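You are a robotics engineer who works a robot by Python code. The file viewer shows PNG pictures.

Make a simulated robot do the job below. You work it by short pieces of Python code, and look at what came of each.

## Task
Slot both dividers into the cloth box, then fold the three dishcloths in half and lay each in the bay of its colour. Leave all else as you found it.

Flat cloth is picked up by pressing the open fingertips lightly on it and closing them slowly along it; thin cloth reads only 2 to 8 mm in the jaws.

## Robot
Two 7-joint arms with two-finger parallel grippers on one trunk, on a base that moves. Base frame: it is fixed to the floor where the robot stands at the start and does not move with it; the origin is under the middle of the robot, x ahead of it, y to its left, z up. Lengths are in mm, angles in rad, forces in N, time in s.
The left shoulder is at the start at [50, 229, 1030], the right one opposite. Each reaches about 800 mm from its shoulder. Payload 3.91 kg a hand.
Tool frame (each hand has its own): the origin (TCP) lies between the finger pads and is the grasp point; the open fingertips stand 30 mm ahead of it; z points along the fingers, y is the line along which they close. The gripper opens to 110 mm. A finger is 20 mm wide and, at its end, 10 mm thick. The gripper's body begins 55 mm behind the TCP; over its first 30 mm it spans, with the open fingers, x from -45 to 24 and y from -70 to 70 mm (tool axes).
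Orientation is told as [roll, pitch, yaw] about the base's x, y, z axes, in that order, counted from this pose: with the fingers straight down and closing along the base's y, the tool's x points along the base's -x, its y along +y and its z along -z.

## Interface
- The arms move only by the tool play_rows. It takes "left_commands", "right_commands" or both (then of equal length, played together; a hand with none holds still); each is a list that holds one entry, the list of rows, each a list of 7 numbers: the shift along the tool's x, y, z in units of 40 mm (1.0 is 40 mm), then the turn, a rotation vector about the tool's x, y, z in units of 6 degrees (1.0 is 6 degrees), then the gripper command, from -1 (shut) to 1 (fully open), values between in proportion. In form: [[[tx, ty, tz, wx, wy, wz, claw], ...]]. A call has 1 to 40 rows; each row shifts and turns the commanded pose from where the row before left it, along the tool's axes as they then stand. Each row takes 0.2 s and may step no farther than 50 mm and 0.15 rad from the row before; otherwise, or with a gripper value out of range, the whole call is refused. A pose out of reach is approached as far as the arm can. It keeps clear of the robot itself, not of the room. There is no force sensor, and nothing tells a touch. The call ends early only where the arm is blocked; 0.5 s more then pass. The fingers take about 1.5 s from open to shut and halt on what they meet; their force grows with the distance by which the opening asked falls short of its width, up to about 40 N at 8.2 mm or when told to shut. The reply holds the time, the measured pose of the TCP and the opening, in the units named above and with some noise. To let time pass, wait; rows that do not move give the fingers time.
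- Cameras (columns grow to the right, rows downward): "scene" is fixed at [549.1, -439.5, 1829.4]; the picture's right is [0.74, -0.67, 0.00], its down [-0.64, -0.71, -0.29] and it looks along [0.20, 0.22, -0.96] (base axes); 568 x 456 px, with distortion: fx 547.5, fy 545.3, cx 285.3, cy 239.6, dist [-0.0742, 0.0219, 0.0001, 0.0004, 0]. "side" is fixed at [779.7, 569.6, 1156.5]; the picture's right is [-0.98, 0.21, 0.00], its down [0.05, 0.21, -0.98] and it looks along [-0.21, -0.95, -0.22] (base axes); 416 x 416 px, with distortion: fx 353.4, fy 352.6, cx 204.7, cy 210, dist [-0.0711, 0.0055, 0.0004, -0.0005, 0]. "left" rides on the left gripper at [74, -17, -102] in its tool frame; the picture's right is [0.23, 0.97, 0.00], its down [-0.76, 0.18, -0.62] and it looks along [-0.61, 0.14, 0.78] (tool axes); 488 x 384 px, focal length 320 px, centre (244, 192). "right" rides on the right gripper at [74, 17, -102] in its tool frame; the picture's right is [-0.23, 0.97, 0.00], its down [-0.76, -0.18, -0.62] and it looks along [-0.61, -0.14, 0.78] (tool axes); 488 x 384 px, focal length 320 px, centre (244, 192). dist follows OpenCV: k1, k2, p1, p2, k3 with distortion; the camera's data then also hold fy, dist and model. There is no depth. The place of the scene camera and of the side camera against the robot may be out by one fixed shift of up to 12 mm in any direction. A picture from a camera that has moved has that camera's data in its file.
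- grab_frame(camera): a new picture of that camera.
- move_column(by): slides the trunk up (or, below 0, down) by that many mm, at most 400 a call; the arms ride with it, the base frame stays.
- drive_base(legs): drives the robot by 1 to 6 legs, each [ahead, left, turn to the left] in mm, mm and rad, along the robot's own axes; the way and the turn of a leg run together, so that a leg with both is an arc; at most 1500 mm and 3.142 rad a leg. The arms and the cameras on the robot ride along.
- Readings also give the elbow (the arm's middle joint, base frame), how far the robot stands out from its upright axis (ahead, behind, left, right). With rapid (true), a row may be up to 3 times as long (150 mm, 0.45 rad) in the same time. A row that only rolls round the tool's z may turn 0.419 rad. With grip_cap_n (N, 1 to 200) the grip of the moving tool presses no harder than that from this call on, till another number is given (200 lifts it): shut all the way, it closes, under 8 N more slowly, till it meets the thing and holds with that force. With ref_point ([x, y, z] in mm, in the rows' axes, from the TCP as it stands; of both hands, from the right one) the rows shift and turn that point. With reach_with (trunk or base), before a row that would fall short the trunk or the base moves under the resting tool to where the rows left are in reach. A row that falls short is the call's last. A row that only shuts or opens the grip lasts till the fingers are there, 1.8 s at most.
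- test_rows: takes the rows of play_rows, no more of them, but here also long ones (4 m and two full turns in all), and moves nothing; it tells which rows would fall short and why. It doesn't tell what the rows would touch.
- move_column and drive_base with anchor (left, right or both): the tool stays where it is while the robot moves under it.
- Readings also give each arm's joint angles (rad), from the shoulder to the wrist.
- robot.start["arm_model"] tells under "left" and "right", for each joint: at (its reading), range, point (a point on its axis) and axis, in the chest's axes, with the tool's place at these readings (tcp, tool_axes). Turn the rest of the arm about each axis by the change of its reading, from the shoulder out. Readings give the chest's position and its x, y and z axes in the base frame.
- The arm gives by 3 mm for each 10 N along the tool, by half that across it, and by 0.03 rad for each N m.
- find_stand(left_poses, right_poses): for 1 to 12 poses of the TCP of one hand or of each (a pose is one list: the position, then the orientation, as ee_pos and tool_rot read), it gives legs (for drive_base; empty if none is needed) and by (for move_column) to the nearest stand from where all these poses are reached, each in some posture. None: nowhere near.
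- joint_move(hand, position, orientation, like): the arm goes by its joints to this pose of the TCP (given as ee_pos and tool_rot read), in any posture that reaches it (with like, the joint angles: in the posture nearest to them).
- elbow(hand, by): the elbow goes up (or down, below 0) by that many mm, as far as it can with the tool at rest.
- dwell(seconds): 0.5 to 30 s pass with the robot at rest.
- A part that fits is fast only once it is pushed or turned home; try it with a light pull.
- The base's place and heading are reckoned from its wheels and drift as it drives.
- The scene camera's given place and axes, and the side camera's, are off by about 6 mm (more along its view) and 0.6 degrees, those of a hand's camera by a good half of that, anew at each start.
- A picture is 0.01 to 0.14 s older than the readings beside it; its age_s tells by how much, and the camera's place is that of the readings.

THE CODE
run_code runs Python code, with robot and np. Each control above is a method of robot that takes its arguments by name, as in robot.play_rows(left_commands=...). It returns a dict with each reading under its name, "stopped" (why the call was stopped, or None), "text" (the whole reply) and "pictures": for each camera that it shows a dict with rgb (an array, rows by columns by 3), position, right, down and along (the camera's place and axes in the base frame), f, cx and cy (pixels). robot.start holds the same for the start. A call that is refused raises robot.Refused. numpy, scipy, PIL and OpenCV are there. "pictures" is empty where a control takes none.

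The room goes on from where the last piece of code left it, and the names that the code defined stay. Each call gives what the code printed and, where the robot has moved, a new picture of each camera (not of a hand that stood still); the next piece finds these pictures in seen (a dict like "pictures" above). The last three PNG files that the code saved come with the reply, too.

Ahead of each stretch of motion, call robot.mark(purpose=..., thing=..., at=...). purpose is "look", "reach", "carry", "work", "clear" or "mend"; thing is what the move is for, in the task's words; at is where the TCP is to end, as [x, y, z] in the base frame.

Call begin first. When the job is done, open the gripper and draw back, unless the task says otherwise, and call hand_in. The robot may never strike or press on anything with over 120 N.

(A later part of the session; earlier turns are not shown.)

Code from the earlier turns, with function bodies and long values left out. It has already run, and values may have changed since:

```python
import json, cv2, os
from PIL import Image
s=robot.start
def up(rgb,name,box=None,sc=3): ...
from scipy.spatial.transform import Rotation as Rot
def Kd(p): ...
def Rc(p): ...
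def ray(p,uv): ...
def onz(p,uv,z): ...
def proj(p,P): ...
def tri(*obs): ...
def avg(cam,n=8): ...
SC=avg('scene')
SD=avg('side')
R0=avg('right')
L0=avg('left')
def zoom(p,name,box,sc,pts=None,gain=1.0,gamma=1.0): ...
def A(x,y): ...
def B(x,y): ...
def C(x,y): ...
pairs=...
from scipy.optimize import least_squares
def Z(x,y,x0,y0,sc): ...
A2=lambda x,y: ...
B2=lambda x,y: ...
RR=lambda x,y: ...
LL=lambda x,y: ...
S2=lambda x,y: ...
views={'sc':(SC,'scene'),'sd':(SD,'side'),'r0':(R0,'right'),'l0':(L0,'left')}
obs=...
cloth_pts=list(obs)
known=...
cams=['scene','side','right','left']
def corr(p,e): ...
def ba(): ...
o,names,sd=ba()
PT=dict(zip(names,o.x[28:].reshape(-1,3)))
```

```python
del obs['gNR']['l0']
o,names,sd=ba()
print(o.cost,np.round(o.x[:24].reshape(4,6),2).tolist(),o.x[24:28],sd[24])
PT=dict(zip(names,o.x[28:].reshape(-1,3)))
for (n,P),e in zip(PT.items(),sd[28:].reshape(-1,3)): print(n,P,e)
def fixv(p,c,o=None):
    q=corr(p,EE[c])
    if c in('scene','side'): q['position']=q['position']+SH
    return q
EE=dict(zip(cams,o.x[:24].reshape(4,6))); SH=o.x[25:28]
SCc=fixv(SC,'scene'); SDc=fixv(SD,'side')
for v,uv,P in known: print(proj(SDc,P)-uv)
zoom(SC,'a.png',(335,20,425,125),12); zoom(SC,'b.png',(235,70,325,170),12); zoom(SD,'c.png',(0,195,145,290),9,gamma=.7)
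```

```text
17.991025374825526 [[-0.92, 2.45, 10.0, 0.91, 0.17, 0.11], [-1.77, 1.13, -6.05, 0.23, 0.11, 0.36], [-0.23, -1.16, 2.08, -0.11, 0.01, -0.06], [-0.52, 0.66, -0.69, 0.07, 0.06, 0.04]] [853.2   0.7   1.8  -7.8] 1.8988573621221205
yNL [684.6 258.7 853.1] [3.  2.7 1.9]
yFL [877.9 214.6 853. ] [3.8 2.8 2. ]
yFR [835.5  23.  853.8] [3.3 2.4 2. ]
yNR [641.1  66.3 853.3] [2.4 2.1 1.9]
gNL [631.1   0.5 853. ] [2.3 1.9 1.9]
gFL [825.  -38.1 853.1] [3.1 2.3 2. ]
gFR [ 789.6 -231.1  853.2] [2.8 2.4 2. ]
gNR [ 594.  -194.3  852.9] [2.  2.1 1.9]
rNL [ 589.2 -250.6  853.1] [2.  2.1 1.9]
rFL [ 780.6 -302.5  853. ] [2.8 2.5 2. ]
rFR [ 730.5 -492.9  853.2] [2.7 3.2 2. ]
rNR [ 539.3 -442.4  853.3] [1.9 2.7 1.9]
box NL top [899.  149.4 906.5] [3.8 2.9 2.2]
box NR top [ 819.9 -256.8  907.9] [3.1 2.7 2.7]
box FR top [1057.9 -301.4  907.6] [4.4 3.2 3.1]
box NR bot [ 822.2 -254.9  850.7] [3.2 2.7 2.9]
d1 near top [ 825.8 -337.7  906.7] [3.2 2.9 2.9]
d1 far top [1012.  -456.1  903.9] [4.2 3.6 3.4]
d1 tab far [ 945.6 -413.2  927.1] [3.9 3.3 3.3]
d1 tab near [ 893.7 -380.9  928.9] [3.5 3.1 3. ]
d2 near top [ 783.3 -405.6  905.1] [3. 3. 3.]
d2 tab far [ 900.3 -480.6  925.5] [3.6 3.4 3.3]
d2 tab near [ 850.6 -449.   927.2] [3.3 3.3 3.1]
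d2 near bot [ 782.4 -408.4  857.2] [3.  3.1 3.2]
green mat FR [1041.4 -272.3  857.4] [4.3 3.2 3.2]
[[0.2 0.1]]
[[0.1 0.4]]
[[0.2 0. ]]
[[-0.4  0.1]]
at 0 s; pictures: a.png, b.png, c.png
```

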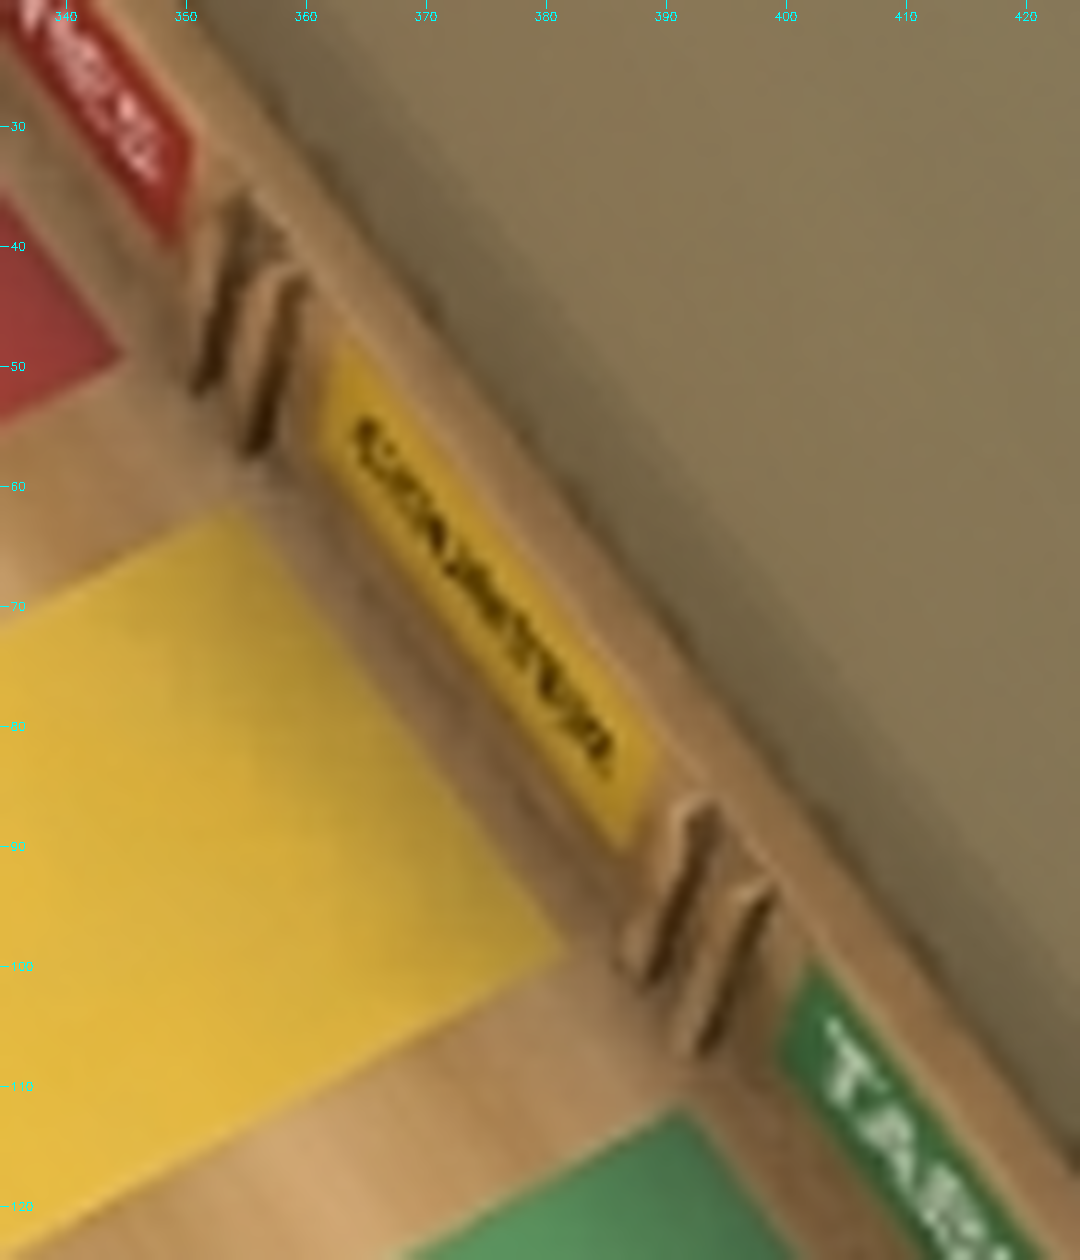

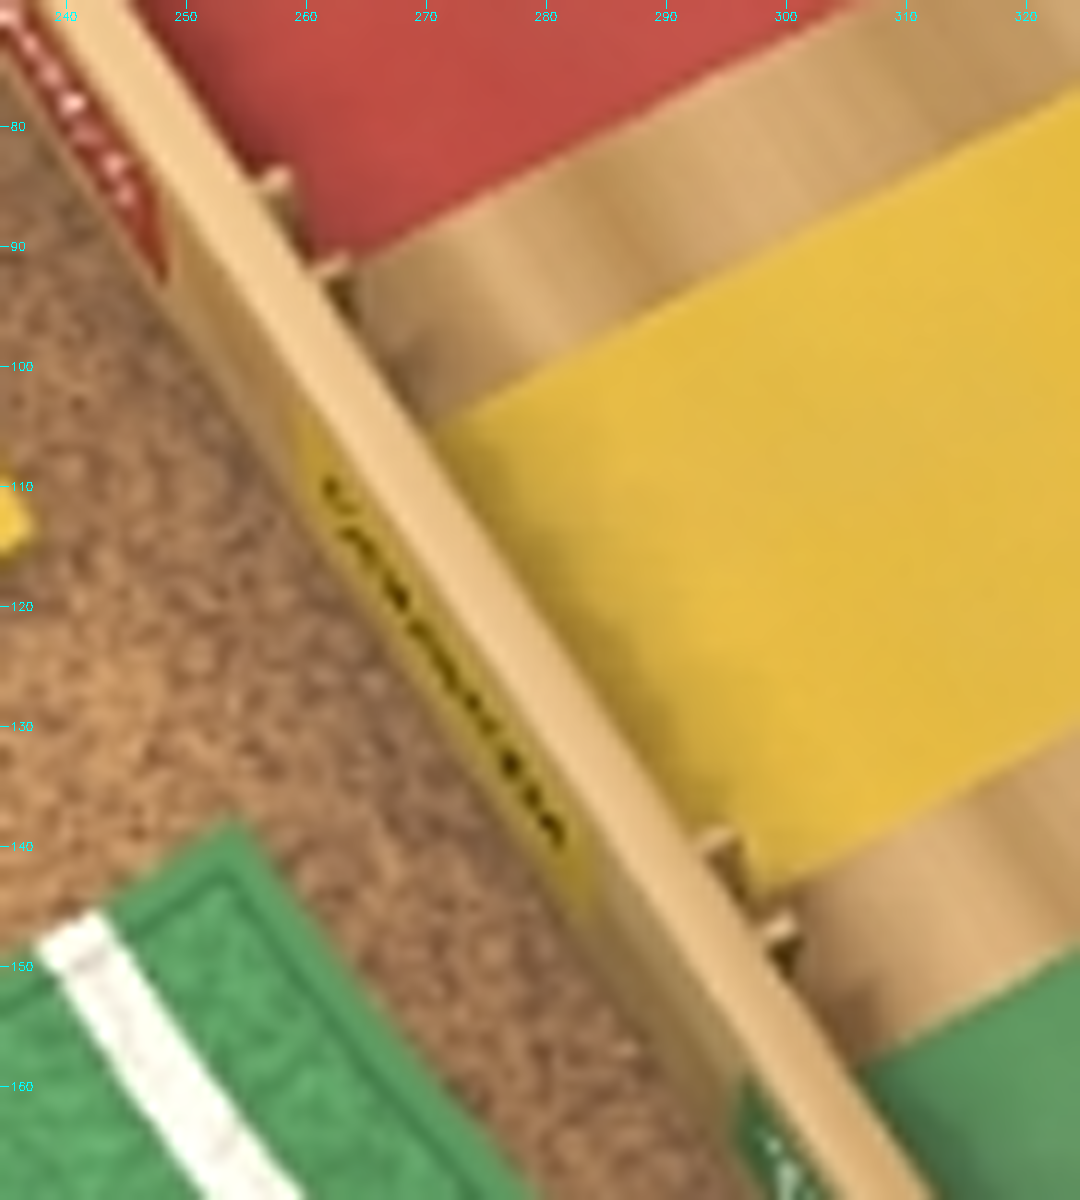

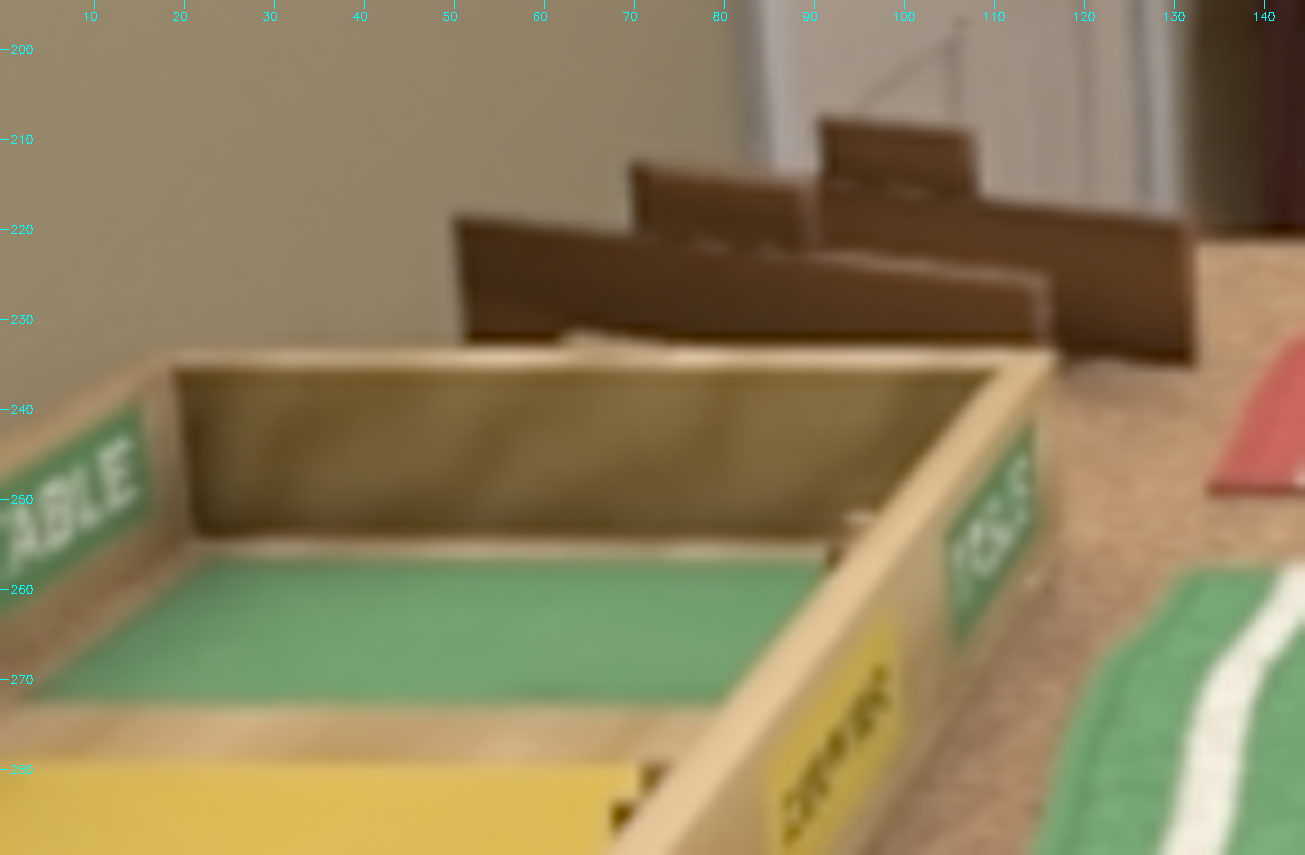

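```python
def ortho(p,z,x0,x1,y0,y1,sc,name=None,pts=None,gain=1,gamma=1,ret=False,grid=20):
    # up = +x, right = -y
    xs=x1-np.arange(int((x1-x0)*sc))/sc; ys=y1-np.arange(int((y1-y0)*sc))/sc
    X,Y=np.meshgrid(xs,ys,indexing='ij'); P=np.stack([X,Y,np.full_like(X,z)],-1).reshape(-1,3)
    Q=(P-p['position'])@Rc(p).T; K,d=Kd(p)
    n=Q[:,:2]/np.maximum(Q[:,2:],1e-3); r2=(n**2).sum(1,keepdims=True)
    n2=n*(1+d[0]*r2+d[1]*r2**2)
    n2[:,0]+=2*d[2]*n[:,0]*n[:,1]+d[3]*(r2[:,0]+2*n[:,0]**2); n2[:,1]+=d[2]*(r2[:,0]+2*n[:,1]**2)+2*d[3]*n[:,0]*n[:,1]
    u=(n2[:,0]*K[0,0]+K[0,2]).reshape(X.shape).astype(np.float32); v=(n2[:,1]*K[1,1]+K[1,2]).reshape(X.shape).astype(np.float32)
    rgb=np.clip(255*(np.clip(p['rgb'].astype(float)*gain,0,255)/255)**gamma,0,255).astype(np.uint8)
    im=cv2.remap(rgb,u,v,cv2.INTER_CUBIC)
    if ret: return im
    for x in range((int(x0)//grid+1)*grid,int(x1),grid):
        r=int((x1-x)*sc); cv2.line(im,(0,r),(8,r),(0,255,255),1); cv2.putText(im,str(x),(10,r+4),0,.38,(0,255,255),1)
    for y in range((int(y0)//grid+1)*grid,int(y1),grid):
        c=int((y1-y)*sc); cv2.line(im,(c,0),(c,8),(0,255,255),1); cv2.putText(im,str(y),(c-14,20),0,.38,(0,255,255),1)
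    if pts is not None:
        for q in pts: cv2.drawMarker(im,(int(round((y1-q[1])*sc)),int(round((x1-q[0])*sc))),(0,255,255),cv2.MARKER_CROSS,9,1)
    if name: Image.fromarray(im).save(name)
    return im
ortho(SCc,853,460,1160,-660,340,1.4,'a.png',grid=50); ortho(SCc,907,760,1160,-560,200,2,'b.png')
F=lambda x,y:Z(x,y,335,20,12); N=lambda x,y:Z(x,y,235,70,12)
for n,uv in {'nL1':N(272,182),'nL2':N(332,267),'nR1':N(715,838),'nR2':N(778,927),'fL1':F(228,187),'fL2':F(285,266),'fR1':F(697,797),'fR2':F(760,885)}.items(): print(n,onz(SCc,uv,907),onz(SCc,uv,902))
for n,uv in {'redFR':A(727,247),'yelFL':A(775,310),'yelFR':A(912,495),'grnFL':A(960,562),'redFL':A(597,75),'grnFR':A(1108,757)}.items(): print(n,onz(SCc,uv,858))
for n,uv in {'tableNL':(76,66),'tableFR':(549,308),'tN':(296,455),'tR':(360,432)}.items(): print(n,onz(SCc,uv,850))
```

```text
nL1 [886.9  19.3 907. ] [888.7  21.8 902. ]
nL2 [883.7   1.5 907. ] [885.6   3.9 902. ]
nR1 [ 861.4 -111.9  907. ] [ 863.1 -110.1  902. ]
nR2 [ 858.4 -129.3  907. ] [ 860.1 -127.6  902. ]
fL1 [1099.6  -22.5  907. ] [1102.7  -20.2  902. ]
fL2 [1095.8  -39.6  907. ] [1098.8  -37.4  902. ]
fR1 [1074.9 -153.5  907. ] [1077.8 -151.9  902. ]
fR2 [1071.  -171.2  907. ] [1073.9 -169.7  902. ]
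redFR [1092.8  -12.4  858. ]
yelFL [1086.4  -47.   858. ]
yelFR [1067.2 -144.1  858. ]
grnFL [1060.  -177.7  858. ]
redFL [1111.6   84.8  858. ]
grnFR [1042.5 -274.7  858. ]
tableNL [663.3 334.2 850. ]
tableFR [ 997.4 -642.   850. ]
tN [ 496.  -519.1  850. ]
tR [ 600.1 -563.9  850. ]
at 0 s; pictures: a.png, b.png
```

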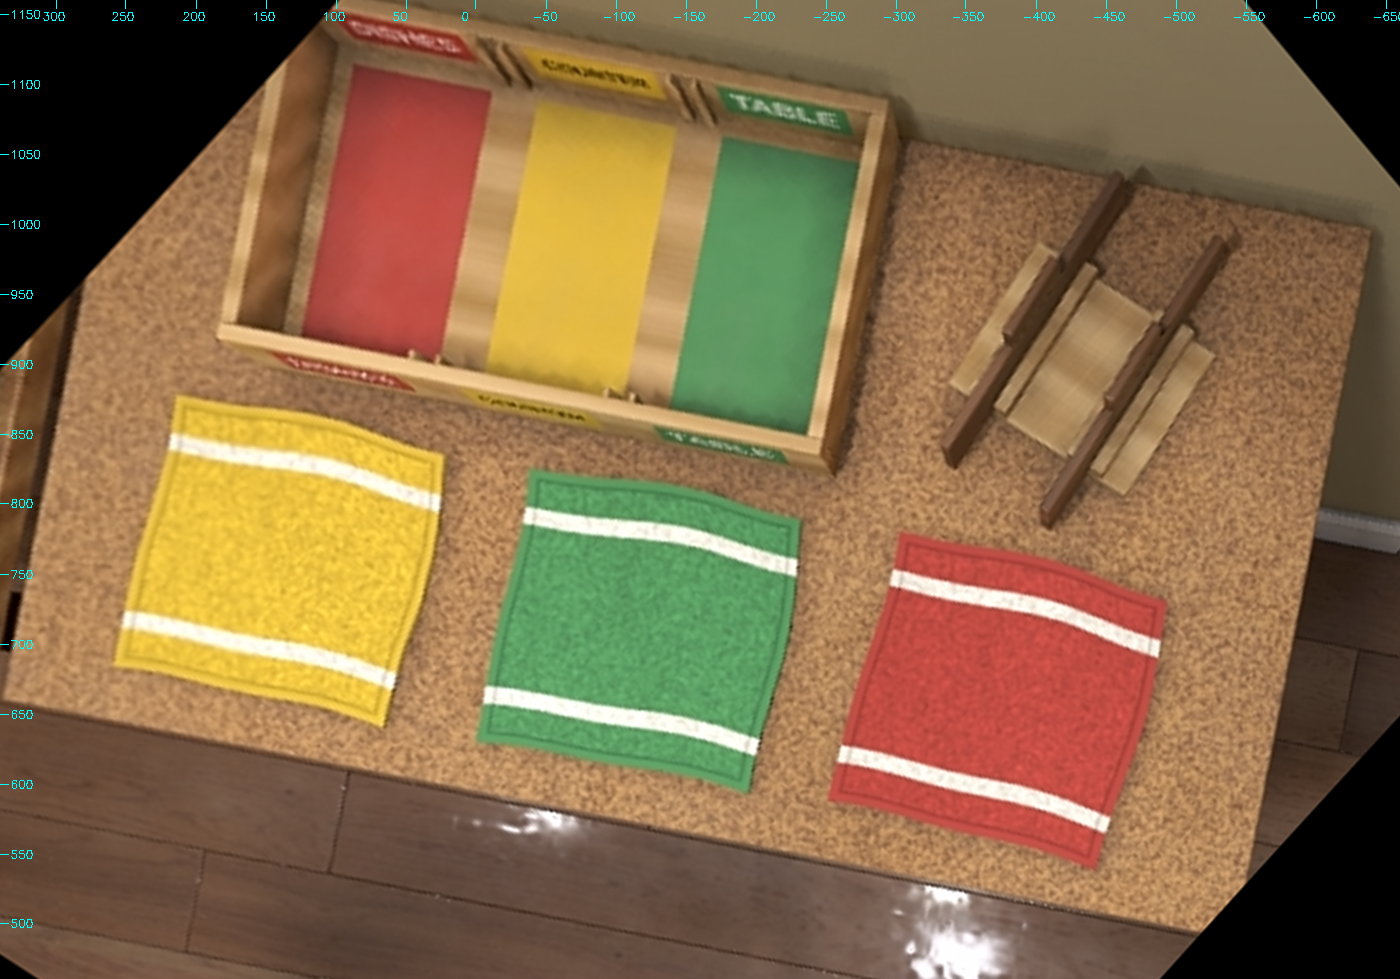

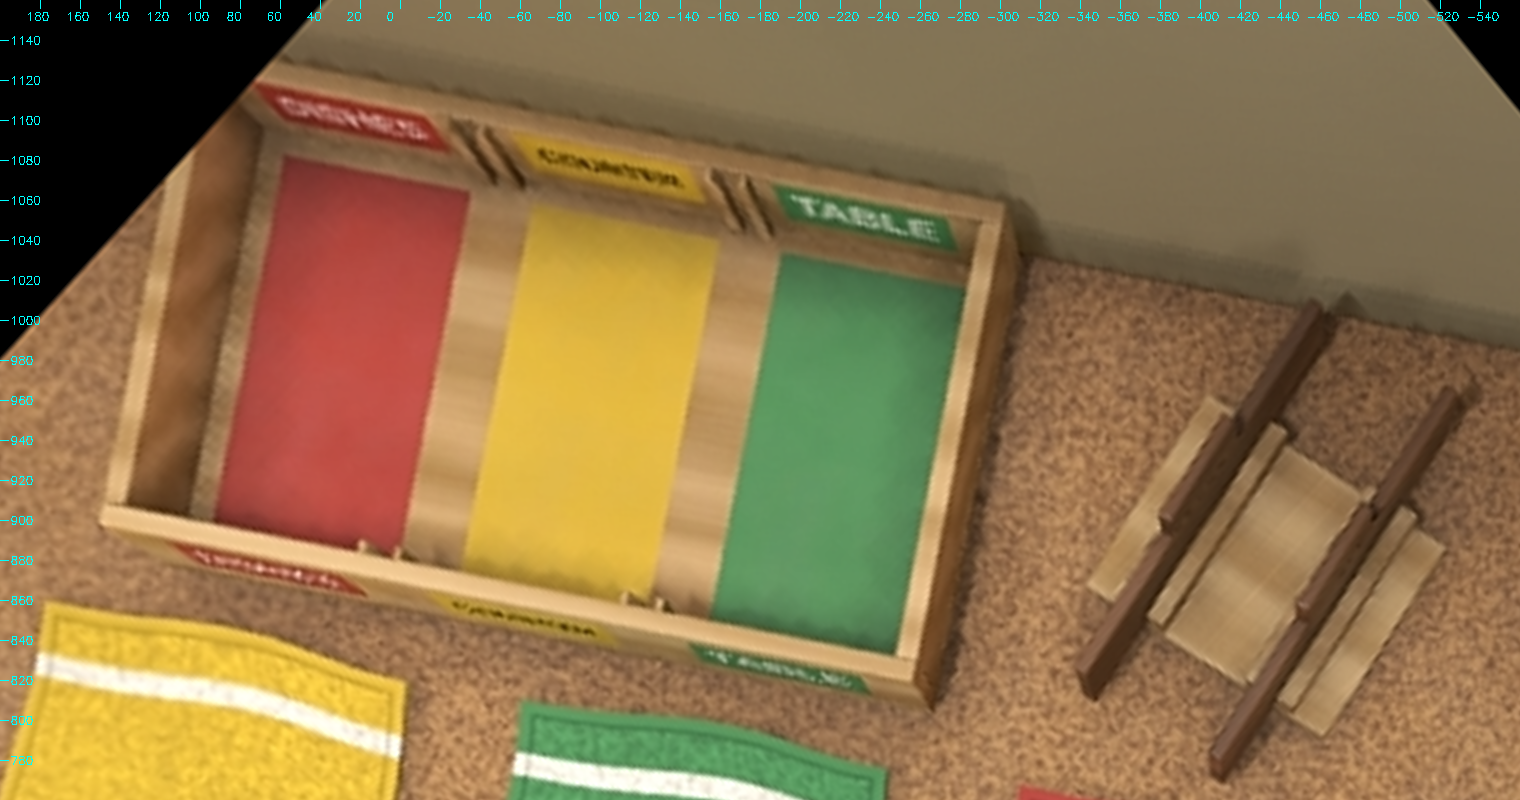

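```python
zoom(SD,'a.png',(216,150,416,416),4,gamma=.7); zoom(SC,'b.png',(0,250,220,456),4,gamma=.7)
for uv in[(340,400),(365,400),(416,320),(380,370)]:
    o_,v=ray(SDc,uv); print(uv,[ (o_+v*(y-o_[1])/v[1]) for y in(0,100,200)])
R00=np.diag([-1.,1,-1])
def Rtool(rpy): return Rot.from_euler('xyz',rpy).as_matrix()@R00
def rpy_of(R): return Rot.from_matrix(R@R00.T).as_euler('xyz')
TH=np.radians(-11.0)
for pit in(0,-0.35,-0.6):
    print(pit,Rtool([0,pit,0])[:,2])
    P=[[920,-397,925,0,pit,-.565],[875,-465,925,0,pit,-.565],[992,-10,925,0,pit,TH],[967,-141,925,0,pit,TH],[992,-10,1000,0,pit,TH]]
    try:
        r=robot.find_stand(right_poses=P); print(r['text'])
    except Exception as e: print(e)
```

```text
(340, 400) [array([346.2,   0. , 564.5]), array([422. , 100. , 665.8]), array([497.8, 200. , 767.1])]
(365, 400) [array([278.8,   0. , 549.9]), array([366.3, 100. , 653.7]), array([453.7, 200. , 757.5])]
(416, 320) [array([174.5,   0. , 742.9]), array([280. , 100. , 813.3]), array([385.6, 200. , 883.6])]
(380, 370) [array([251.2,   0. , 626.5]), array([343.4, 100. , 717. ]), array([435.6, 200. , 807.6])]
0 [ 0.  0. -1.]
legs: [[375.0, 0.0, 0.0], [0.0, 0.0, 0.524]]
by: 100.0
-0.35 [ 0.3  0.  -0.9]
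legs: [[375.0, 75.0, 0.0], [0.0, 0.0, 0.262]]
by: 0.0
-0.6 [ 0.6  0.  -0.8]
legs: [[375.0, 150.0, 0.0]]
by: 0.0
at 0 s; pictures: scene, side, a.png, b.png
```

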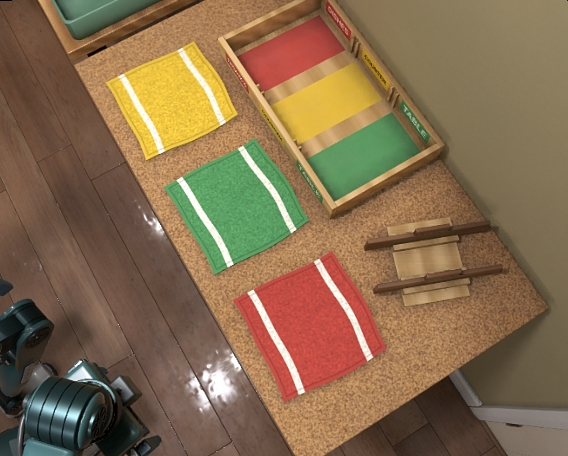

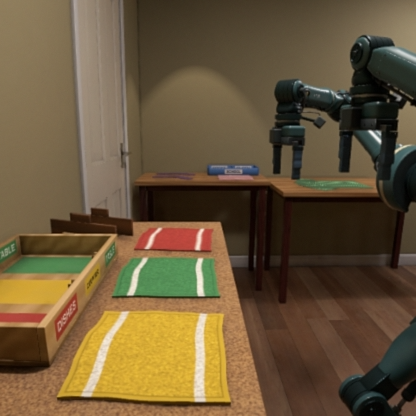

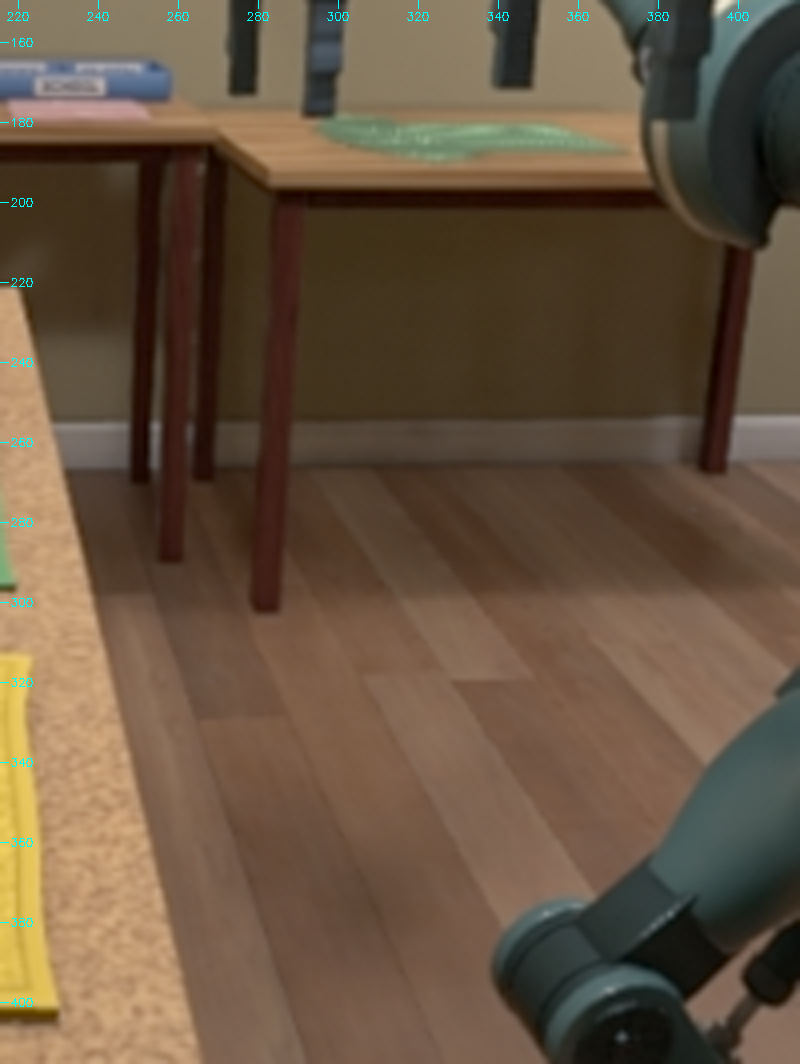

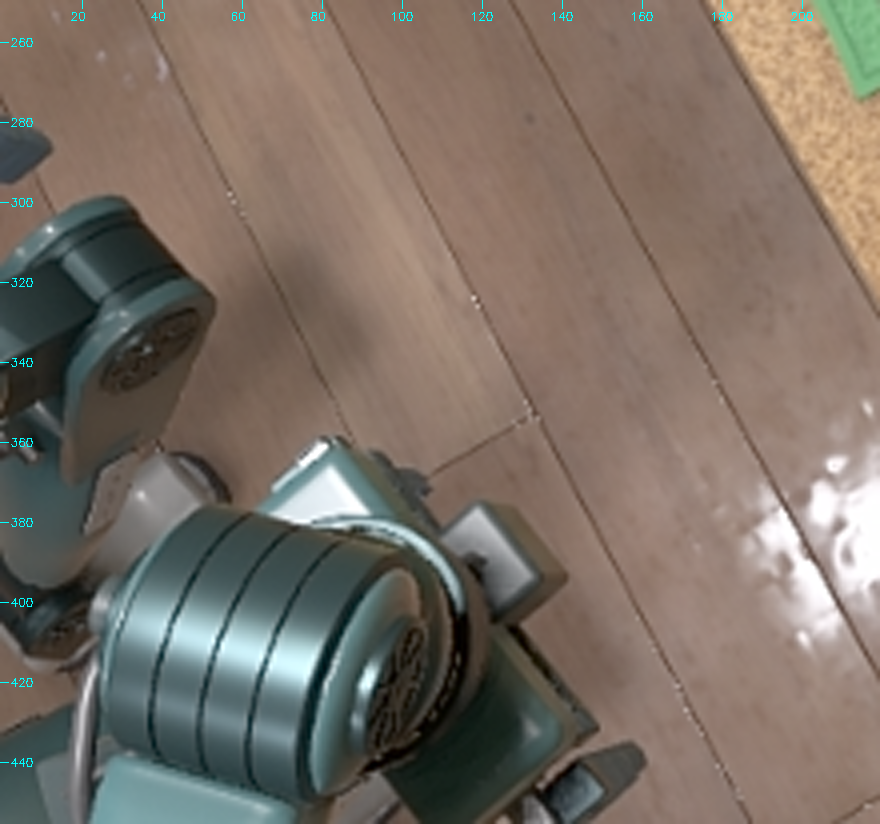

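```python
U=np.array([np.cos(TH),np.sin(TH),0]);V=np.array([-np.sin(TH),np.cos(TH),0]);ZZ=np.array([0,0,1.])
def uvz(P): return np.array([P@U,P@V,P[2]])
def W(u,v,z): return u*U+v*V+z*ZZ
for p,uv in[(R0,(190,43)),(R0,(203,44)),(R0,(432,37)),(L0,(292,95)),(L0,(304,93)),(L0,(320,108)),(L0,(330,105))]: print(uv,uvz(onz(p,uv,0)))
for z in(0,100,200): print('base bit',onz(SCc,(56,372),z),onz(SCc,(40,362),z))
print('table underside edge',[uvz(onz(R0,(250,171),z)) for z in(800,810,820,830)], uvz(onz(R0,(250,183),850)))
AM=s['arm_model']
def fk(h,q,full=False):
    m=AM[h]; R=np.eye(3); t=np.zeros(3); pts=[];axs=[]
    for i in range(7):
        a=np.array(m['axis'][i]);a=a/np.linalg.norm(a);p=np.array(m['point'][i])
        pts.append(R@p+t);axs.append(R@a)
        Ri=Rot.from_rotvec(a*(q[i]-m['at'][i])).as_matrix()
        t=R@(p-Ri@p)+t; R=R@Ri
    P=R@np.array(m['tcp'])+t; T=R@np.array(m['tool_axes']).T
    return (P,T,np.array(pts),np.array(axs)) if full else (P,T)
def ik(h,P,T,q0,w=3):
    rg=np.array(AM[h]['range']); q0=np.clip(q0,rg[:,0]+.02,rg[:,1]-.02)
    def f(q):
        p,t=fk(h,q); return np.r_[p-P,200*Rot.from_matrix(t@T.T).as_rotvec(),w*(q-q0)]
    o=least_squares(f,q0,bounds=(rg[:,0]+.01,rg[:,1]-.01)); return o.x,np.linalg.norm(o.fun[:6])
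def tochest(P,T,st):
    ub,vb,hd,zc=st; Rz=Rot.from_euler('z',TH+hd).as_matrix(); c=W(ub,vb,zc); return Rz.T@(P-c),Rz.T@T
def TT(yaw=0,tilt=0,roll=0):
    # yaw from table's u, then tilt forward (fingers point ahead) about the closing line, roll about tool x
    return Rot.from_euler('z',TH+np.radians(yaw)).as_matrix()@Rot.from_euler('y',-np.radians(tilt)).as_matrix()@Rot.from_euler('x',np.radians(roll)).as_matrix()@R00
np.set_printoptions(precision=2)
for st in[(380,90,0,1030),(380,60,0,1030),(360,90,0,1080)]:
  for tilt in(10,20,30):
    print(st,tilt)
    q=np.array(AM['right']['at'])
    for n,(u,v,z,y) in {'d1':(979,-214,930,-21.5),'d2':(948,-289,930,-21.5),'sR':(975,46,930,0),'sL':(975,180,930,0),'sLup':(975,180,1000,0)}.items():
        q,e=ik('right',*tochest(W(u,v,z),TT(y,tilt),st),q); print('  ',n,q,round(e,1))
```

```text
(190, 43) [ 622.3 -410.9    0. ]
(203, 44) [ 627.1 -367.3    0. ]
(432, 37) [633.6 402.5   0. ]
(292, 95) [637.8 392.3   0. ]
(304, 93) [611.9 430.5   0. ]
(320, 108) [638.6 519.8   0. ]
(330, 105) [611.9 548.9   0. ]
base bit [ 34.7 119.3   0. ] [ 13.3 181.2   0. ]
base bit [ 63.1  88.6 100. ] [ 42.9 147.1 100. ]
base bit [ 91.5  57.9 200. ] [ 72.5 113.  200. ]
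table underside edge [array([ 600.6, -220.1,  800. ]), array([ 593.7, -220.1,  810. ]), array([ 586.7, -220.1,  820. ]), array([ 579.8, -220.1,  830. ])] [ 583.7 -220.5  850. ]
(380, 90, 0, 1030) 10
   d1 [-1.03  2.56  0.85  1.18 -1.13  1.28 -2.35] 0.1
   d2 [-0.96  2.36  0.8   1.28 -1.19  1.29 -2.45] 0.0
   sR [-1.14  2.56  1.23  1.63 -1.39  1.05 -2.14] 97.8
   sL [-1.14  2.56  1.25  1.78 -1.44  0.82 -1.98] 185.7
   sLup [-1.14  2.56  1.39  1.73 -1.41  0.94 -2.01] 183.1
(380, 90, 0, 1030) 20
   d1 [-0.91  2.56  0.69  1.37 -1.21  1.06 -2.21] 0.1
   d2 [-0.81  2.36  0.62  1.46 -1.27  1.06 -2.32] 0.0
   sR [-1.14  2.56  1.22  1.69 -1.56  0.99 -2.04] 85.4
   sL [-1.14  2.56  1.24  1.82 -1.62  0.79 -1.89] 176.9
   sLup [-1.14  2.56  1.38  1.78 -1.58  0.9  -1.94] 173.2
(380, 90, 0, 1030) 30
   d1 [-0.83  2.56  0.59  1.53 -1.41  0.9  -2.  ] 0.1
   d2 [-0.72  2.35  0.5   1.62 -1.47  0.89 -2.12] 0.0
   sR [-1.14  2.56  1.21  1.75 -1.75  0.95 -1.92] 75.2
   sL [-1.14  2.56  1.23  1.86 -1.81  0.76 -1.79] 170.0
   sLup [-1.14  2.56  1.37  1.82 -1.75  0.87 -1.86] 164.7
(380, 60, 0, 1030) 10
   d1 [-1.11  2.56  1.03  1.2  -1.26  1.36 -2.26] 0.2
   d2 [-1.05  2.35  1.    1.32 -1.3   1.36 -2.34] 0.0
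   sR [-1.14  2.56  1.23  1.67 -1.4   1.   -2.1 ] 116.3
   sL [-1.14  2.56  1.25  1.8  -1.45  0.78 -1.95] 207.1
   sLup [-1.14  2.56  1.38  1.76 -1.42  0.88 -1.98] 204.0
(380, 60, 0, 1030) 20
   d1 [-0.97  2.56  0.83  1.38 -1.31  1.13 -2.12] 0.1
   d2 [-0.89  2.35  0.77  1.5  -1.37  1.14 -2.21] 0.0
   sR [-1.14  2.56  1.23  1.73 -1.58  0.95 -2.  ] 104.8
   sL [-1.14  2.56  1.25  1.84 -1.63  0.75 -1.87] 199.0
   sLup [-1.14  2.56  1.38  1.8  -1.59  0.85 -1.92] 194.8
(380, 60, 0, 1030) 30
   d1 [-0.89  2.56  0.73  1.54 -1.49  0.99 -1.92] 0.1
   d2 [-0.79  2.34  0.65  1.65 -1.55  0.98 -2.02] 0.0
   sR [-1.14  2.56  1.21  1.78 -1.77  0.91 -1.88] 95.5
   sL [-1.14  2.56  1.24  1.88 -1.82  0.72 -1.77] 192.7
   sLup [-1.14  2.56  1.37  1.84 -1.77  0.82 -1.84] 187.0
(360, 90, 0, 1080) 10
   d1 [-1.14  2.56  0.87  1.15 -1.18  1.18 -2.35] 8.4
   d2 [-1.1   2.4   0.83  1.19 -1.2   1.2  -2.47] 0.0
   sR [-1.14  2.56  1.1   1.64 -1.4   0.89 -2.15] 113.6
   sL [-1.14  2.56  1.14  1.78 -1.47  0.72 -1.99] 201.0
   sLup [-1.14  2.56  1.27  1.74 -1.43  0.83 -2.02] 192.4
(360, 90, 0, 1080) 20
   d1 [-1.08  2.56  0.78  1.29 -1.31  1.03 -2.2 ] 0.1
   d2 [-1.    2.36  0.72  1.39 -1.36  1.02 -2.3 ] 0.0
   sR [-1.14  2.56  1.09  1.7  -1.58  0.83 -2.04] 101.9
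   sL [-1.14  2.56  1.14  1.82 -1.66  0.68 -1.88] 192.8
   sLup [-1.14  2.56  1.27  1.78 -1.61  0.79 -1.94] 182.9
(360, 90, 0, 1080) 30
   d1 [-1.    2.56  0.66  1.45 -1.51  0.86 -1.96] 0.1
   d2 [-0.91  2.35  0.59  1.55 -1.57  0.84 -2.07] 0.0
   sR [-1.14  2.56  1.07  1.75 -1.8   0.79 -1.89] 92.7
   sL [-1.14  2.56  1.12  1.85 -1.86  0.66 -1.77] 186.6
   sLup [-1.14  2.56  1.26  1.82 -1.79  0.76 -1.84] 175.1
at 0 s; pictures: none, as the robot has not moved
```

```python
print(proj(SCc,[[295,0,100],[200,0,100],[200,200,100],[200,-200,100],[150,0,200],[250,250,100],[250,-250,100]]))
zoom(SC,'b.png',(0,290,130,456),7,gamma=.7)
for st in[(380,90,0,1030),(380,60,0,1030),(380,90,0,1100)]:
  for tilt in(10,20,30):
    print(st,tilt)
    q=np.array([1.6,.4,-1.0,1.2,0,1.2,0])
    for n,(u,v,z,y) in {'d1':(979,-214,930,-21.5),'d2':(948,-289,930,-21.5),'sR':(975,46,930,0),'sL':(975,180,930,0),'sLup':(975,180,1000,0)}.items():
        q,e=ik('right',*tochest(W(u,v,z),TT(y,tilt),st),q); print('  ',n,q,round(e,1),fk('right',q,True)[2][3])
```

```text
[[131.75 343.59]
 [107.79 364.1 ]
 [ 70.   316.11]
 [147.87 414.33]
 [ 83.52 373.69]
 [ 73.33 294.2 ]
 [171.07 415.81]]
(380, 90, 0, 1030) 10
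   d1 [ 1.88  0.68 -1.84  1.18 -1.45  1.49 -2.29] 0.1 [ 291.93 -409.73   72.78]
   d2 [ 1.92  0.88 -1.85  1.28 -1.48  1.5  -2.4 ] 0.0 [ 250.9  -456.3    66.84]
   sR [ 1.83  0.15 -1.76  1.03 -1.41  1.47 -2.29] 0.1 [ 349.64 -256.8    77.02]
   sL [ 1.77 -0.39 -1.72  0.33 -1.41  1.54 -2.43] 0.8 [324.25 -92.57  51.63]
   sLup [ 1.87 -0.39 -1.6   0.29 -1.47  1.63 -2.45] 10.2 [316.4  -92.36  82.78]
(380, 90, 0, 1030) 20
   d1 [ 1.92  0.75 -1.88  1.37 -1.6   1.36 -2.16] 0.1 [ 276.46 -427.62   75.85]
   d2 [ 1.96  0.96 -1.89  1.46 -1.62  1.37 -2.28] 0.0 [ 230.95 -472.58   66.45]
   sR [ 1.86  0.23 -1.78  1.24 -1.55  1.34 -2.13] 0.0 [ 344.65 -280.83   83.59]
   sL [ 1.81 -0.22 -1.76  0.76 -1.52  1.38 -2.16] 0.1 [ 340.82 -143.69   68.11]
   sLup [ 1.91 -0.28 -1.7   0.59 -1.47  1.5  -2.28] 0.0 [ 326.62 -125.29   96.  ]
(380, 90, 0, 1030) 30
   d1 [ 1.95  0.81 -1.93  1.53 -1.78  1.26 -2.01] 0.1 [ 263.79 -440.34   78.21]
   d2 [ 1.99  1.03 -1.94  1.62 -1.79  1.25 -2.14] 0.0 [ 213.76 -484.72   65.44]
   sR [ 1.88  0.28 -1.82  1.41 -1.73  1.24 -1.96] 0.0 [ 339.78 -297.43   88.5 ]
   sL [ 1.84 -0.14 -1.79  0.99 -1.7   1.28 -1.97] 0.1 [ 344.96 -167.55   75.56]
   sLup [ 1.93 -0.16 -1.71  0.89 -1.62  1.38 -2.07] 0.0 [ 333.95 -158.98  104.69]
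(380, 60, 0, 1030) 10
   d1 [ 1.89  0.63 -1.84  1.2  -1.44  1.48 -2.23] 0.1 [ 299.83 -397.09   76.27]
   d2 [ 1.93  0.84 -1.86  1.32 -1.47  1.49 -2.32] 0.0 [ 258.39 -448.16   70.95]
   sR [ 1.83  0.06 -1.76  0.94 -1.39  1.47 -2.28] 0.1 [ 351.22 -228.36   75.85]
   sL [ 1.74 -0.39 -1.59  0.4  -1.56  1.51 -2.35] 14.5 [324.9  -92.36  47.42]
   sLup [ 1.87 -0.39 -1.57  0.37 -1.49  1.58 -2.38] 23.5 [316.6  -92.36  82.13]
(380, 60, 0, 1030) 20
   d1 [ 1.93  0.7  -1.89  1.38 -1.59  1.36 -2.09] 0.1 [ 286.1  -413.56   81.76]
   d2 [ 1.97  0.91 -1.91  1.5  -1.61  1.36 -2.2 ] 0.0 [ 240.45 -463.25   73.1 ]
   sR [ 1.86  0.14 -1.79  1.16 -1.53  1.34 -2.12] 0.1 [ 347.9  -253.34   84.56]
   sL [ 1.8  -0.36 -1.76  0.54 -1.5   1.39 -2.23] 0.2 [ 326.88 -101.26   59.23]
   sLup [ 1.88 -0.39 -1.6   0.44 -1.58  1.51 -2.31] 5.5 [316.13 -92.36  83.64]
(380, 60, 0, 1030) 30
   d1 [ 1.97  0.74 -1.96  1.54 -1.76  1.26 -1.93] 0.1 [ 275.   -424.59   87.24]
   d2 [ 2.02  0.97 -1.98  1.65 -1.79  1.25 -2.05] 0.0 [ 225.23 -474.18   75.31]
   sR [ 1.89  0.19 -1.84  1.34 -1.7   1.23 -1.94] 0.1 [ 343.85 -269.6    92.18]
   sL [ 1.83 -0.25 -1.8   0.84 -1.66  1.28 -2.  ] 0.1 [ 336.65 -132.56   70.86]
   sLup [ 1.93 -0.29 -1.73  0.72 -1.6   1.38 -2.12] 0.0 [ 324.06 -121.33   98.94]
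(380, 90, 0, 1100) 10
   d1 [ 1.78  0.7  -1.89  1.22 -1.49  1.35 -2.26] 0.1 [ 295.07 -414.19   46.18]
   d2 [ 1.81  0.9  -1.9   1.32 -1.51  1.35 -2.36] 0.0 [ 252.68 -460.42   43.1 ]
   sR [ 1.73  0.17 -1.81  1.07 -1.46  1.35 -2.24] 0.1 [ 355.64 -261.05   45.21]
   sL [ 1.66 -0.34 -1.79  0.46 -1.44  1.42 -2.35] 0.2 [ 335.3  -108.02   21.47]
   sLup [ 1.76 -0.39 -1.7   0.33 -1.43  1.54 -2.43] 0.8 [324.34 -92.53  51.02]
(380, 90, 0, 1100) 20
   d1 [ 1.82  0.76 -1.94  1.41 -1.66  1.22 -2.1 ] 0.1 [ 281.31 -429.62   52.35]
   d2 [ 1.86  0.97 -1.96  1.49 -1.68  1.21 -2.22] 0.0 [ 234.23 -474.75   46.44]
   sR [ 1.76  0.23 -1.85  1.27 -1.63  1.22 -2.07] 0.0 [ 351.41 -281.84   53.37]
   sL [ 1.7  -0.2  -1.82  0.81 -1.59  1.28 -2.1 ] 0.1 [ 347.88 -148.02   34.61]
   sLup [ 1.81 -0.22 -1.75  0.76 -1.53  1.39 -2.16] 0.0 [ 340.91 -143.61   67.59]
(380, 90, 0, 1100) 30
   d1 [ 1.86  0.8  -2.02  1.56 -1.86  1.12 -1.91] 0.1 [ 271.03 -439.5    57.66]
   d2 [ 1.91  1.02 -2.04  1.64 -1.88  1.1  -2.05] 0.0 [ 219.41 -484.67   49.19]
   sR [ 1.79  0.27 -1.91  1.43 -1.83  1.13 -1.88] 0.0 [ 347.62 -295.04   59.59]
   sL [ 1.73 -0.14 -1.86  1.02 -1.78  1.19 -1.89] 0.1 [ 351.59 -167.38   41.63]
   sLup [ 1.83 -0.14 -1.78  0.99 -1.7   1.29 -1.97] 0.0 [ 345.18 -167.63   74.77]
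at 0 s; pictures: b.png
```

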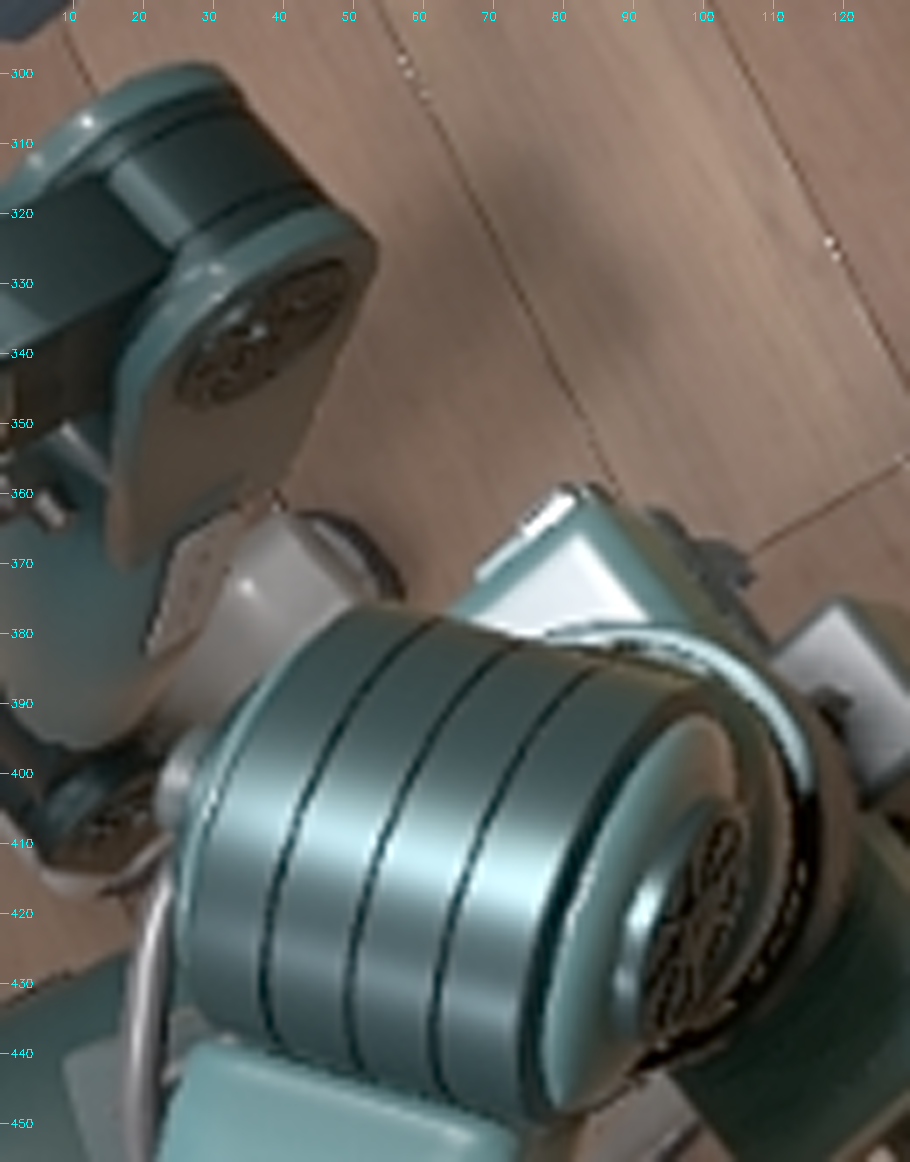

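```python
LAST=dict(s)
def upd(r):
    global LAST
    LAST={**LAST,**{k:v for k,v in r.items() if k!='pictures'}}; return r
def pose(h): return np.array(LAST[h+'_ee_pos'],float),Rtool(LAST[h+'_tool_rot'])
def show(r=None):
    for h in('left','right'):
        P,T=pose(h); print(h,'uvz',uvz(P),'rpy deg',np.degrees(LAST[h+'_tool_rot']),'open',LAST[h+'_opening'],'q',LAST[h+'_joint angles'],'elbow',uvz(np.array(LAST[h+'_elbow'])))
    print('t',LAST['time_s'],'stopped',LAST['stopped'],'base',LAST['robot x, y, heading'],'chest',uvz(np.array(LAST['chest position'])))
robot.mark(purpose='reach',thing='divider',at=[780,-330,1061])
r=upd(robot.drive_base(legs=[[390,70,-0.193]])); print(r['text']); show()
```

```text
time_s: 2.3
left_ee_pos: [743.0, -39.5, 1098.5]
left_tool_rot: [0.0, 0.002, -0.189]
left_opening: 109.9
left_joint angles: [1.958, 0.162, -1.168, 1.553, -1.154, 2.011, -1.574]
left_elbow: [773.6, 226.5, 1153.7]
right_ee_pos: [708.9, -330.8, 1059.7]
right_tool_rot: [0.003, 0.002, -0.191]
right_opening: 109.7
right_joint angles: [-0.251, 2.285, 0.595, 1.848, -0.84, 1.593, -2.548]
right_elbow: [427.7, -440.3, 1231.7]
trunk travel left (down, up): [-250.0, 253.0]
robot x, y, heading: [394.4, 35.1, -0.191]
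stands out: [424.0, 295.0, 325.0, 530.0]
chest position: [397.9, 33.5, 1029.8]
chest axes: [[0.9819, -0.1894, -0.0014], [0.1894, 0.9819, -0.0005], [0.0014, 0.0002, 1.0]]
left uvz [ 736.89  103.   1098.5 ] rpy deg [  0.     0.11 -10.83] open 109.9 q [1.958, 0.162, -1.168, 1.553, -1.154, 2.011, -1.574] elbow [ 716.17  369.95 1153.7 ]
right uvz [ 759.   -189.46 1059.7 ] rpy deg [  0.17   0.11 -10.94] open 109.7 q [-0.251, 2.285, 0.595, 1.848, -0.84, 1.593, -2.548] elbow [ 503.86 -350.6  1231.7 ]
t 2.3 stopped None base [394.4, 35.1, -0.191] chest [ 384.2   108.81 1029.8 ]
at 2 s; pictures: scene, right, left, side
```

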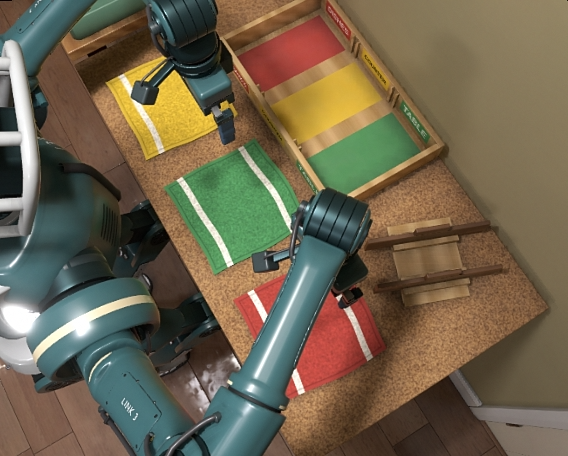

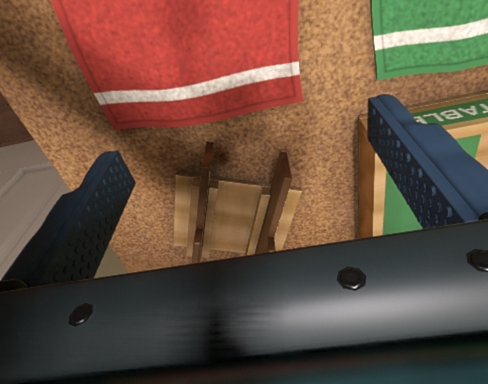

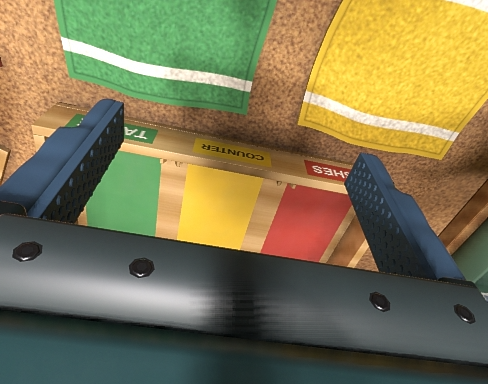

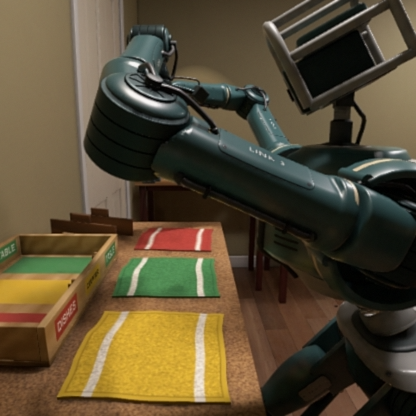

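```python
R1=avg('right',6);L1=avg('left',6);SC1=avg('scene',4)
names_=list(PT)
def marks(p): return proj(p,np.array(list(PT.values())))
zoom(R1,'a.png',(85,50,400,275),4.5,pts=marks(fixv(R1,'right'))); zoom(L1,'b.png',(20,20,270,200),5.5,pts=marks(fixv(L1,'left'))); zoom(L1,'c.png',(230,70,480,260),5.5,pts=marks(fixv(L1,'left')))
```

```text
at 2 s; pictures: a.png, b.png, c.png
```

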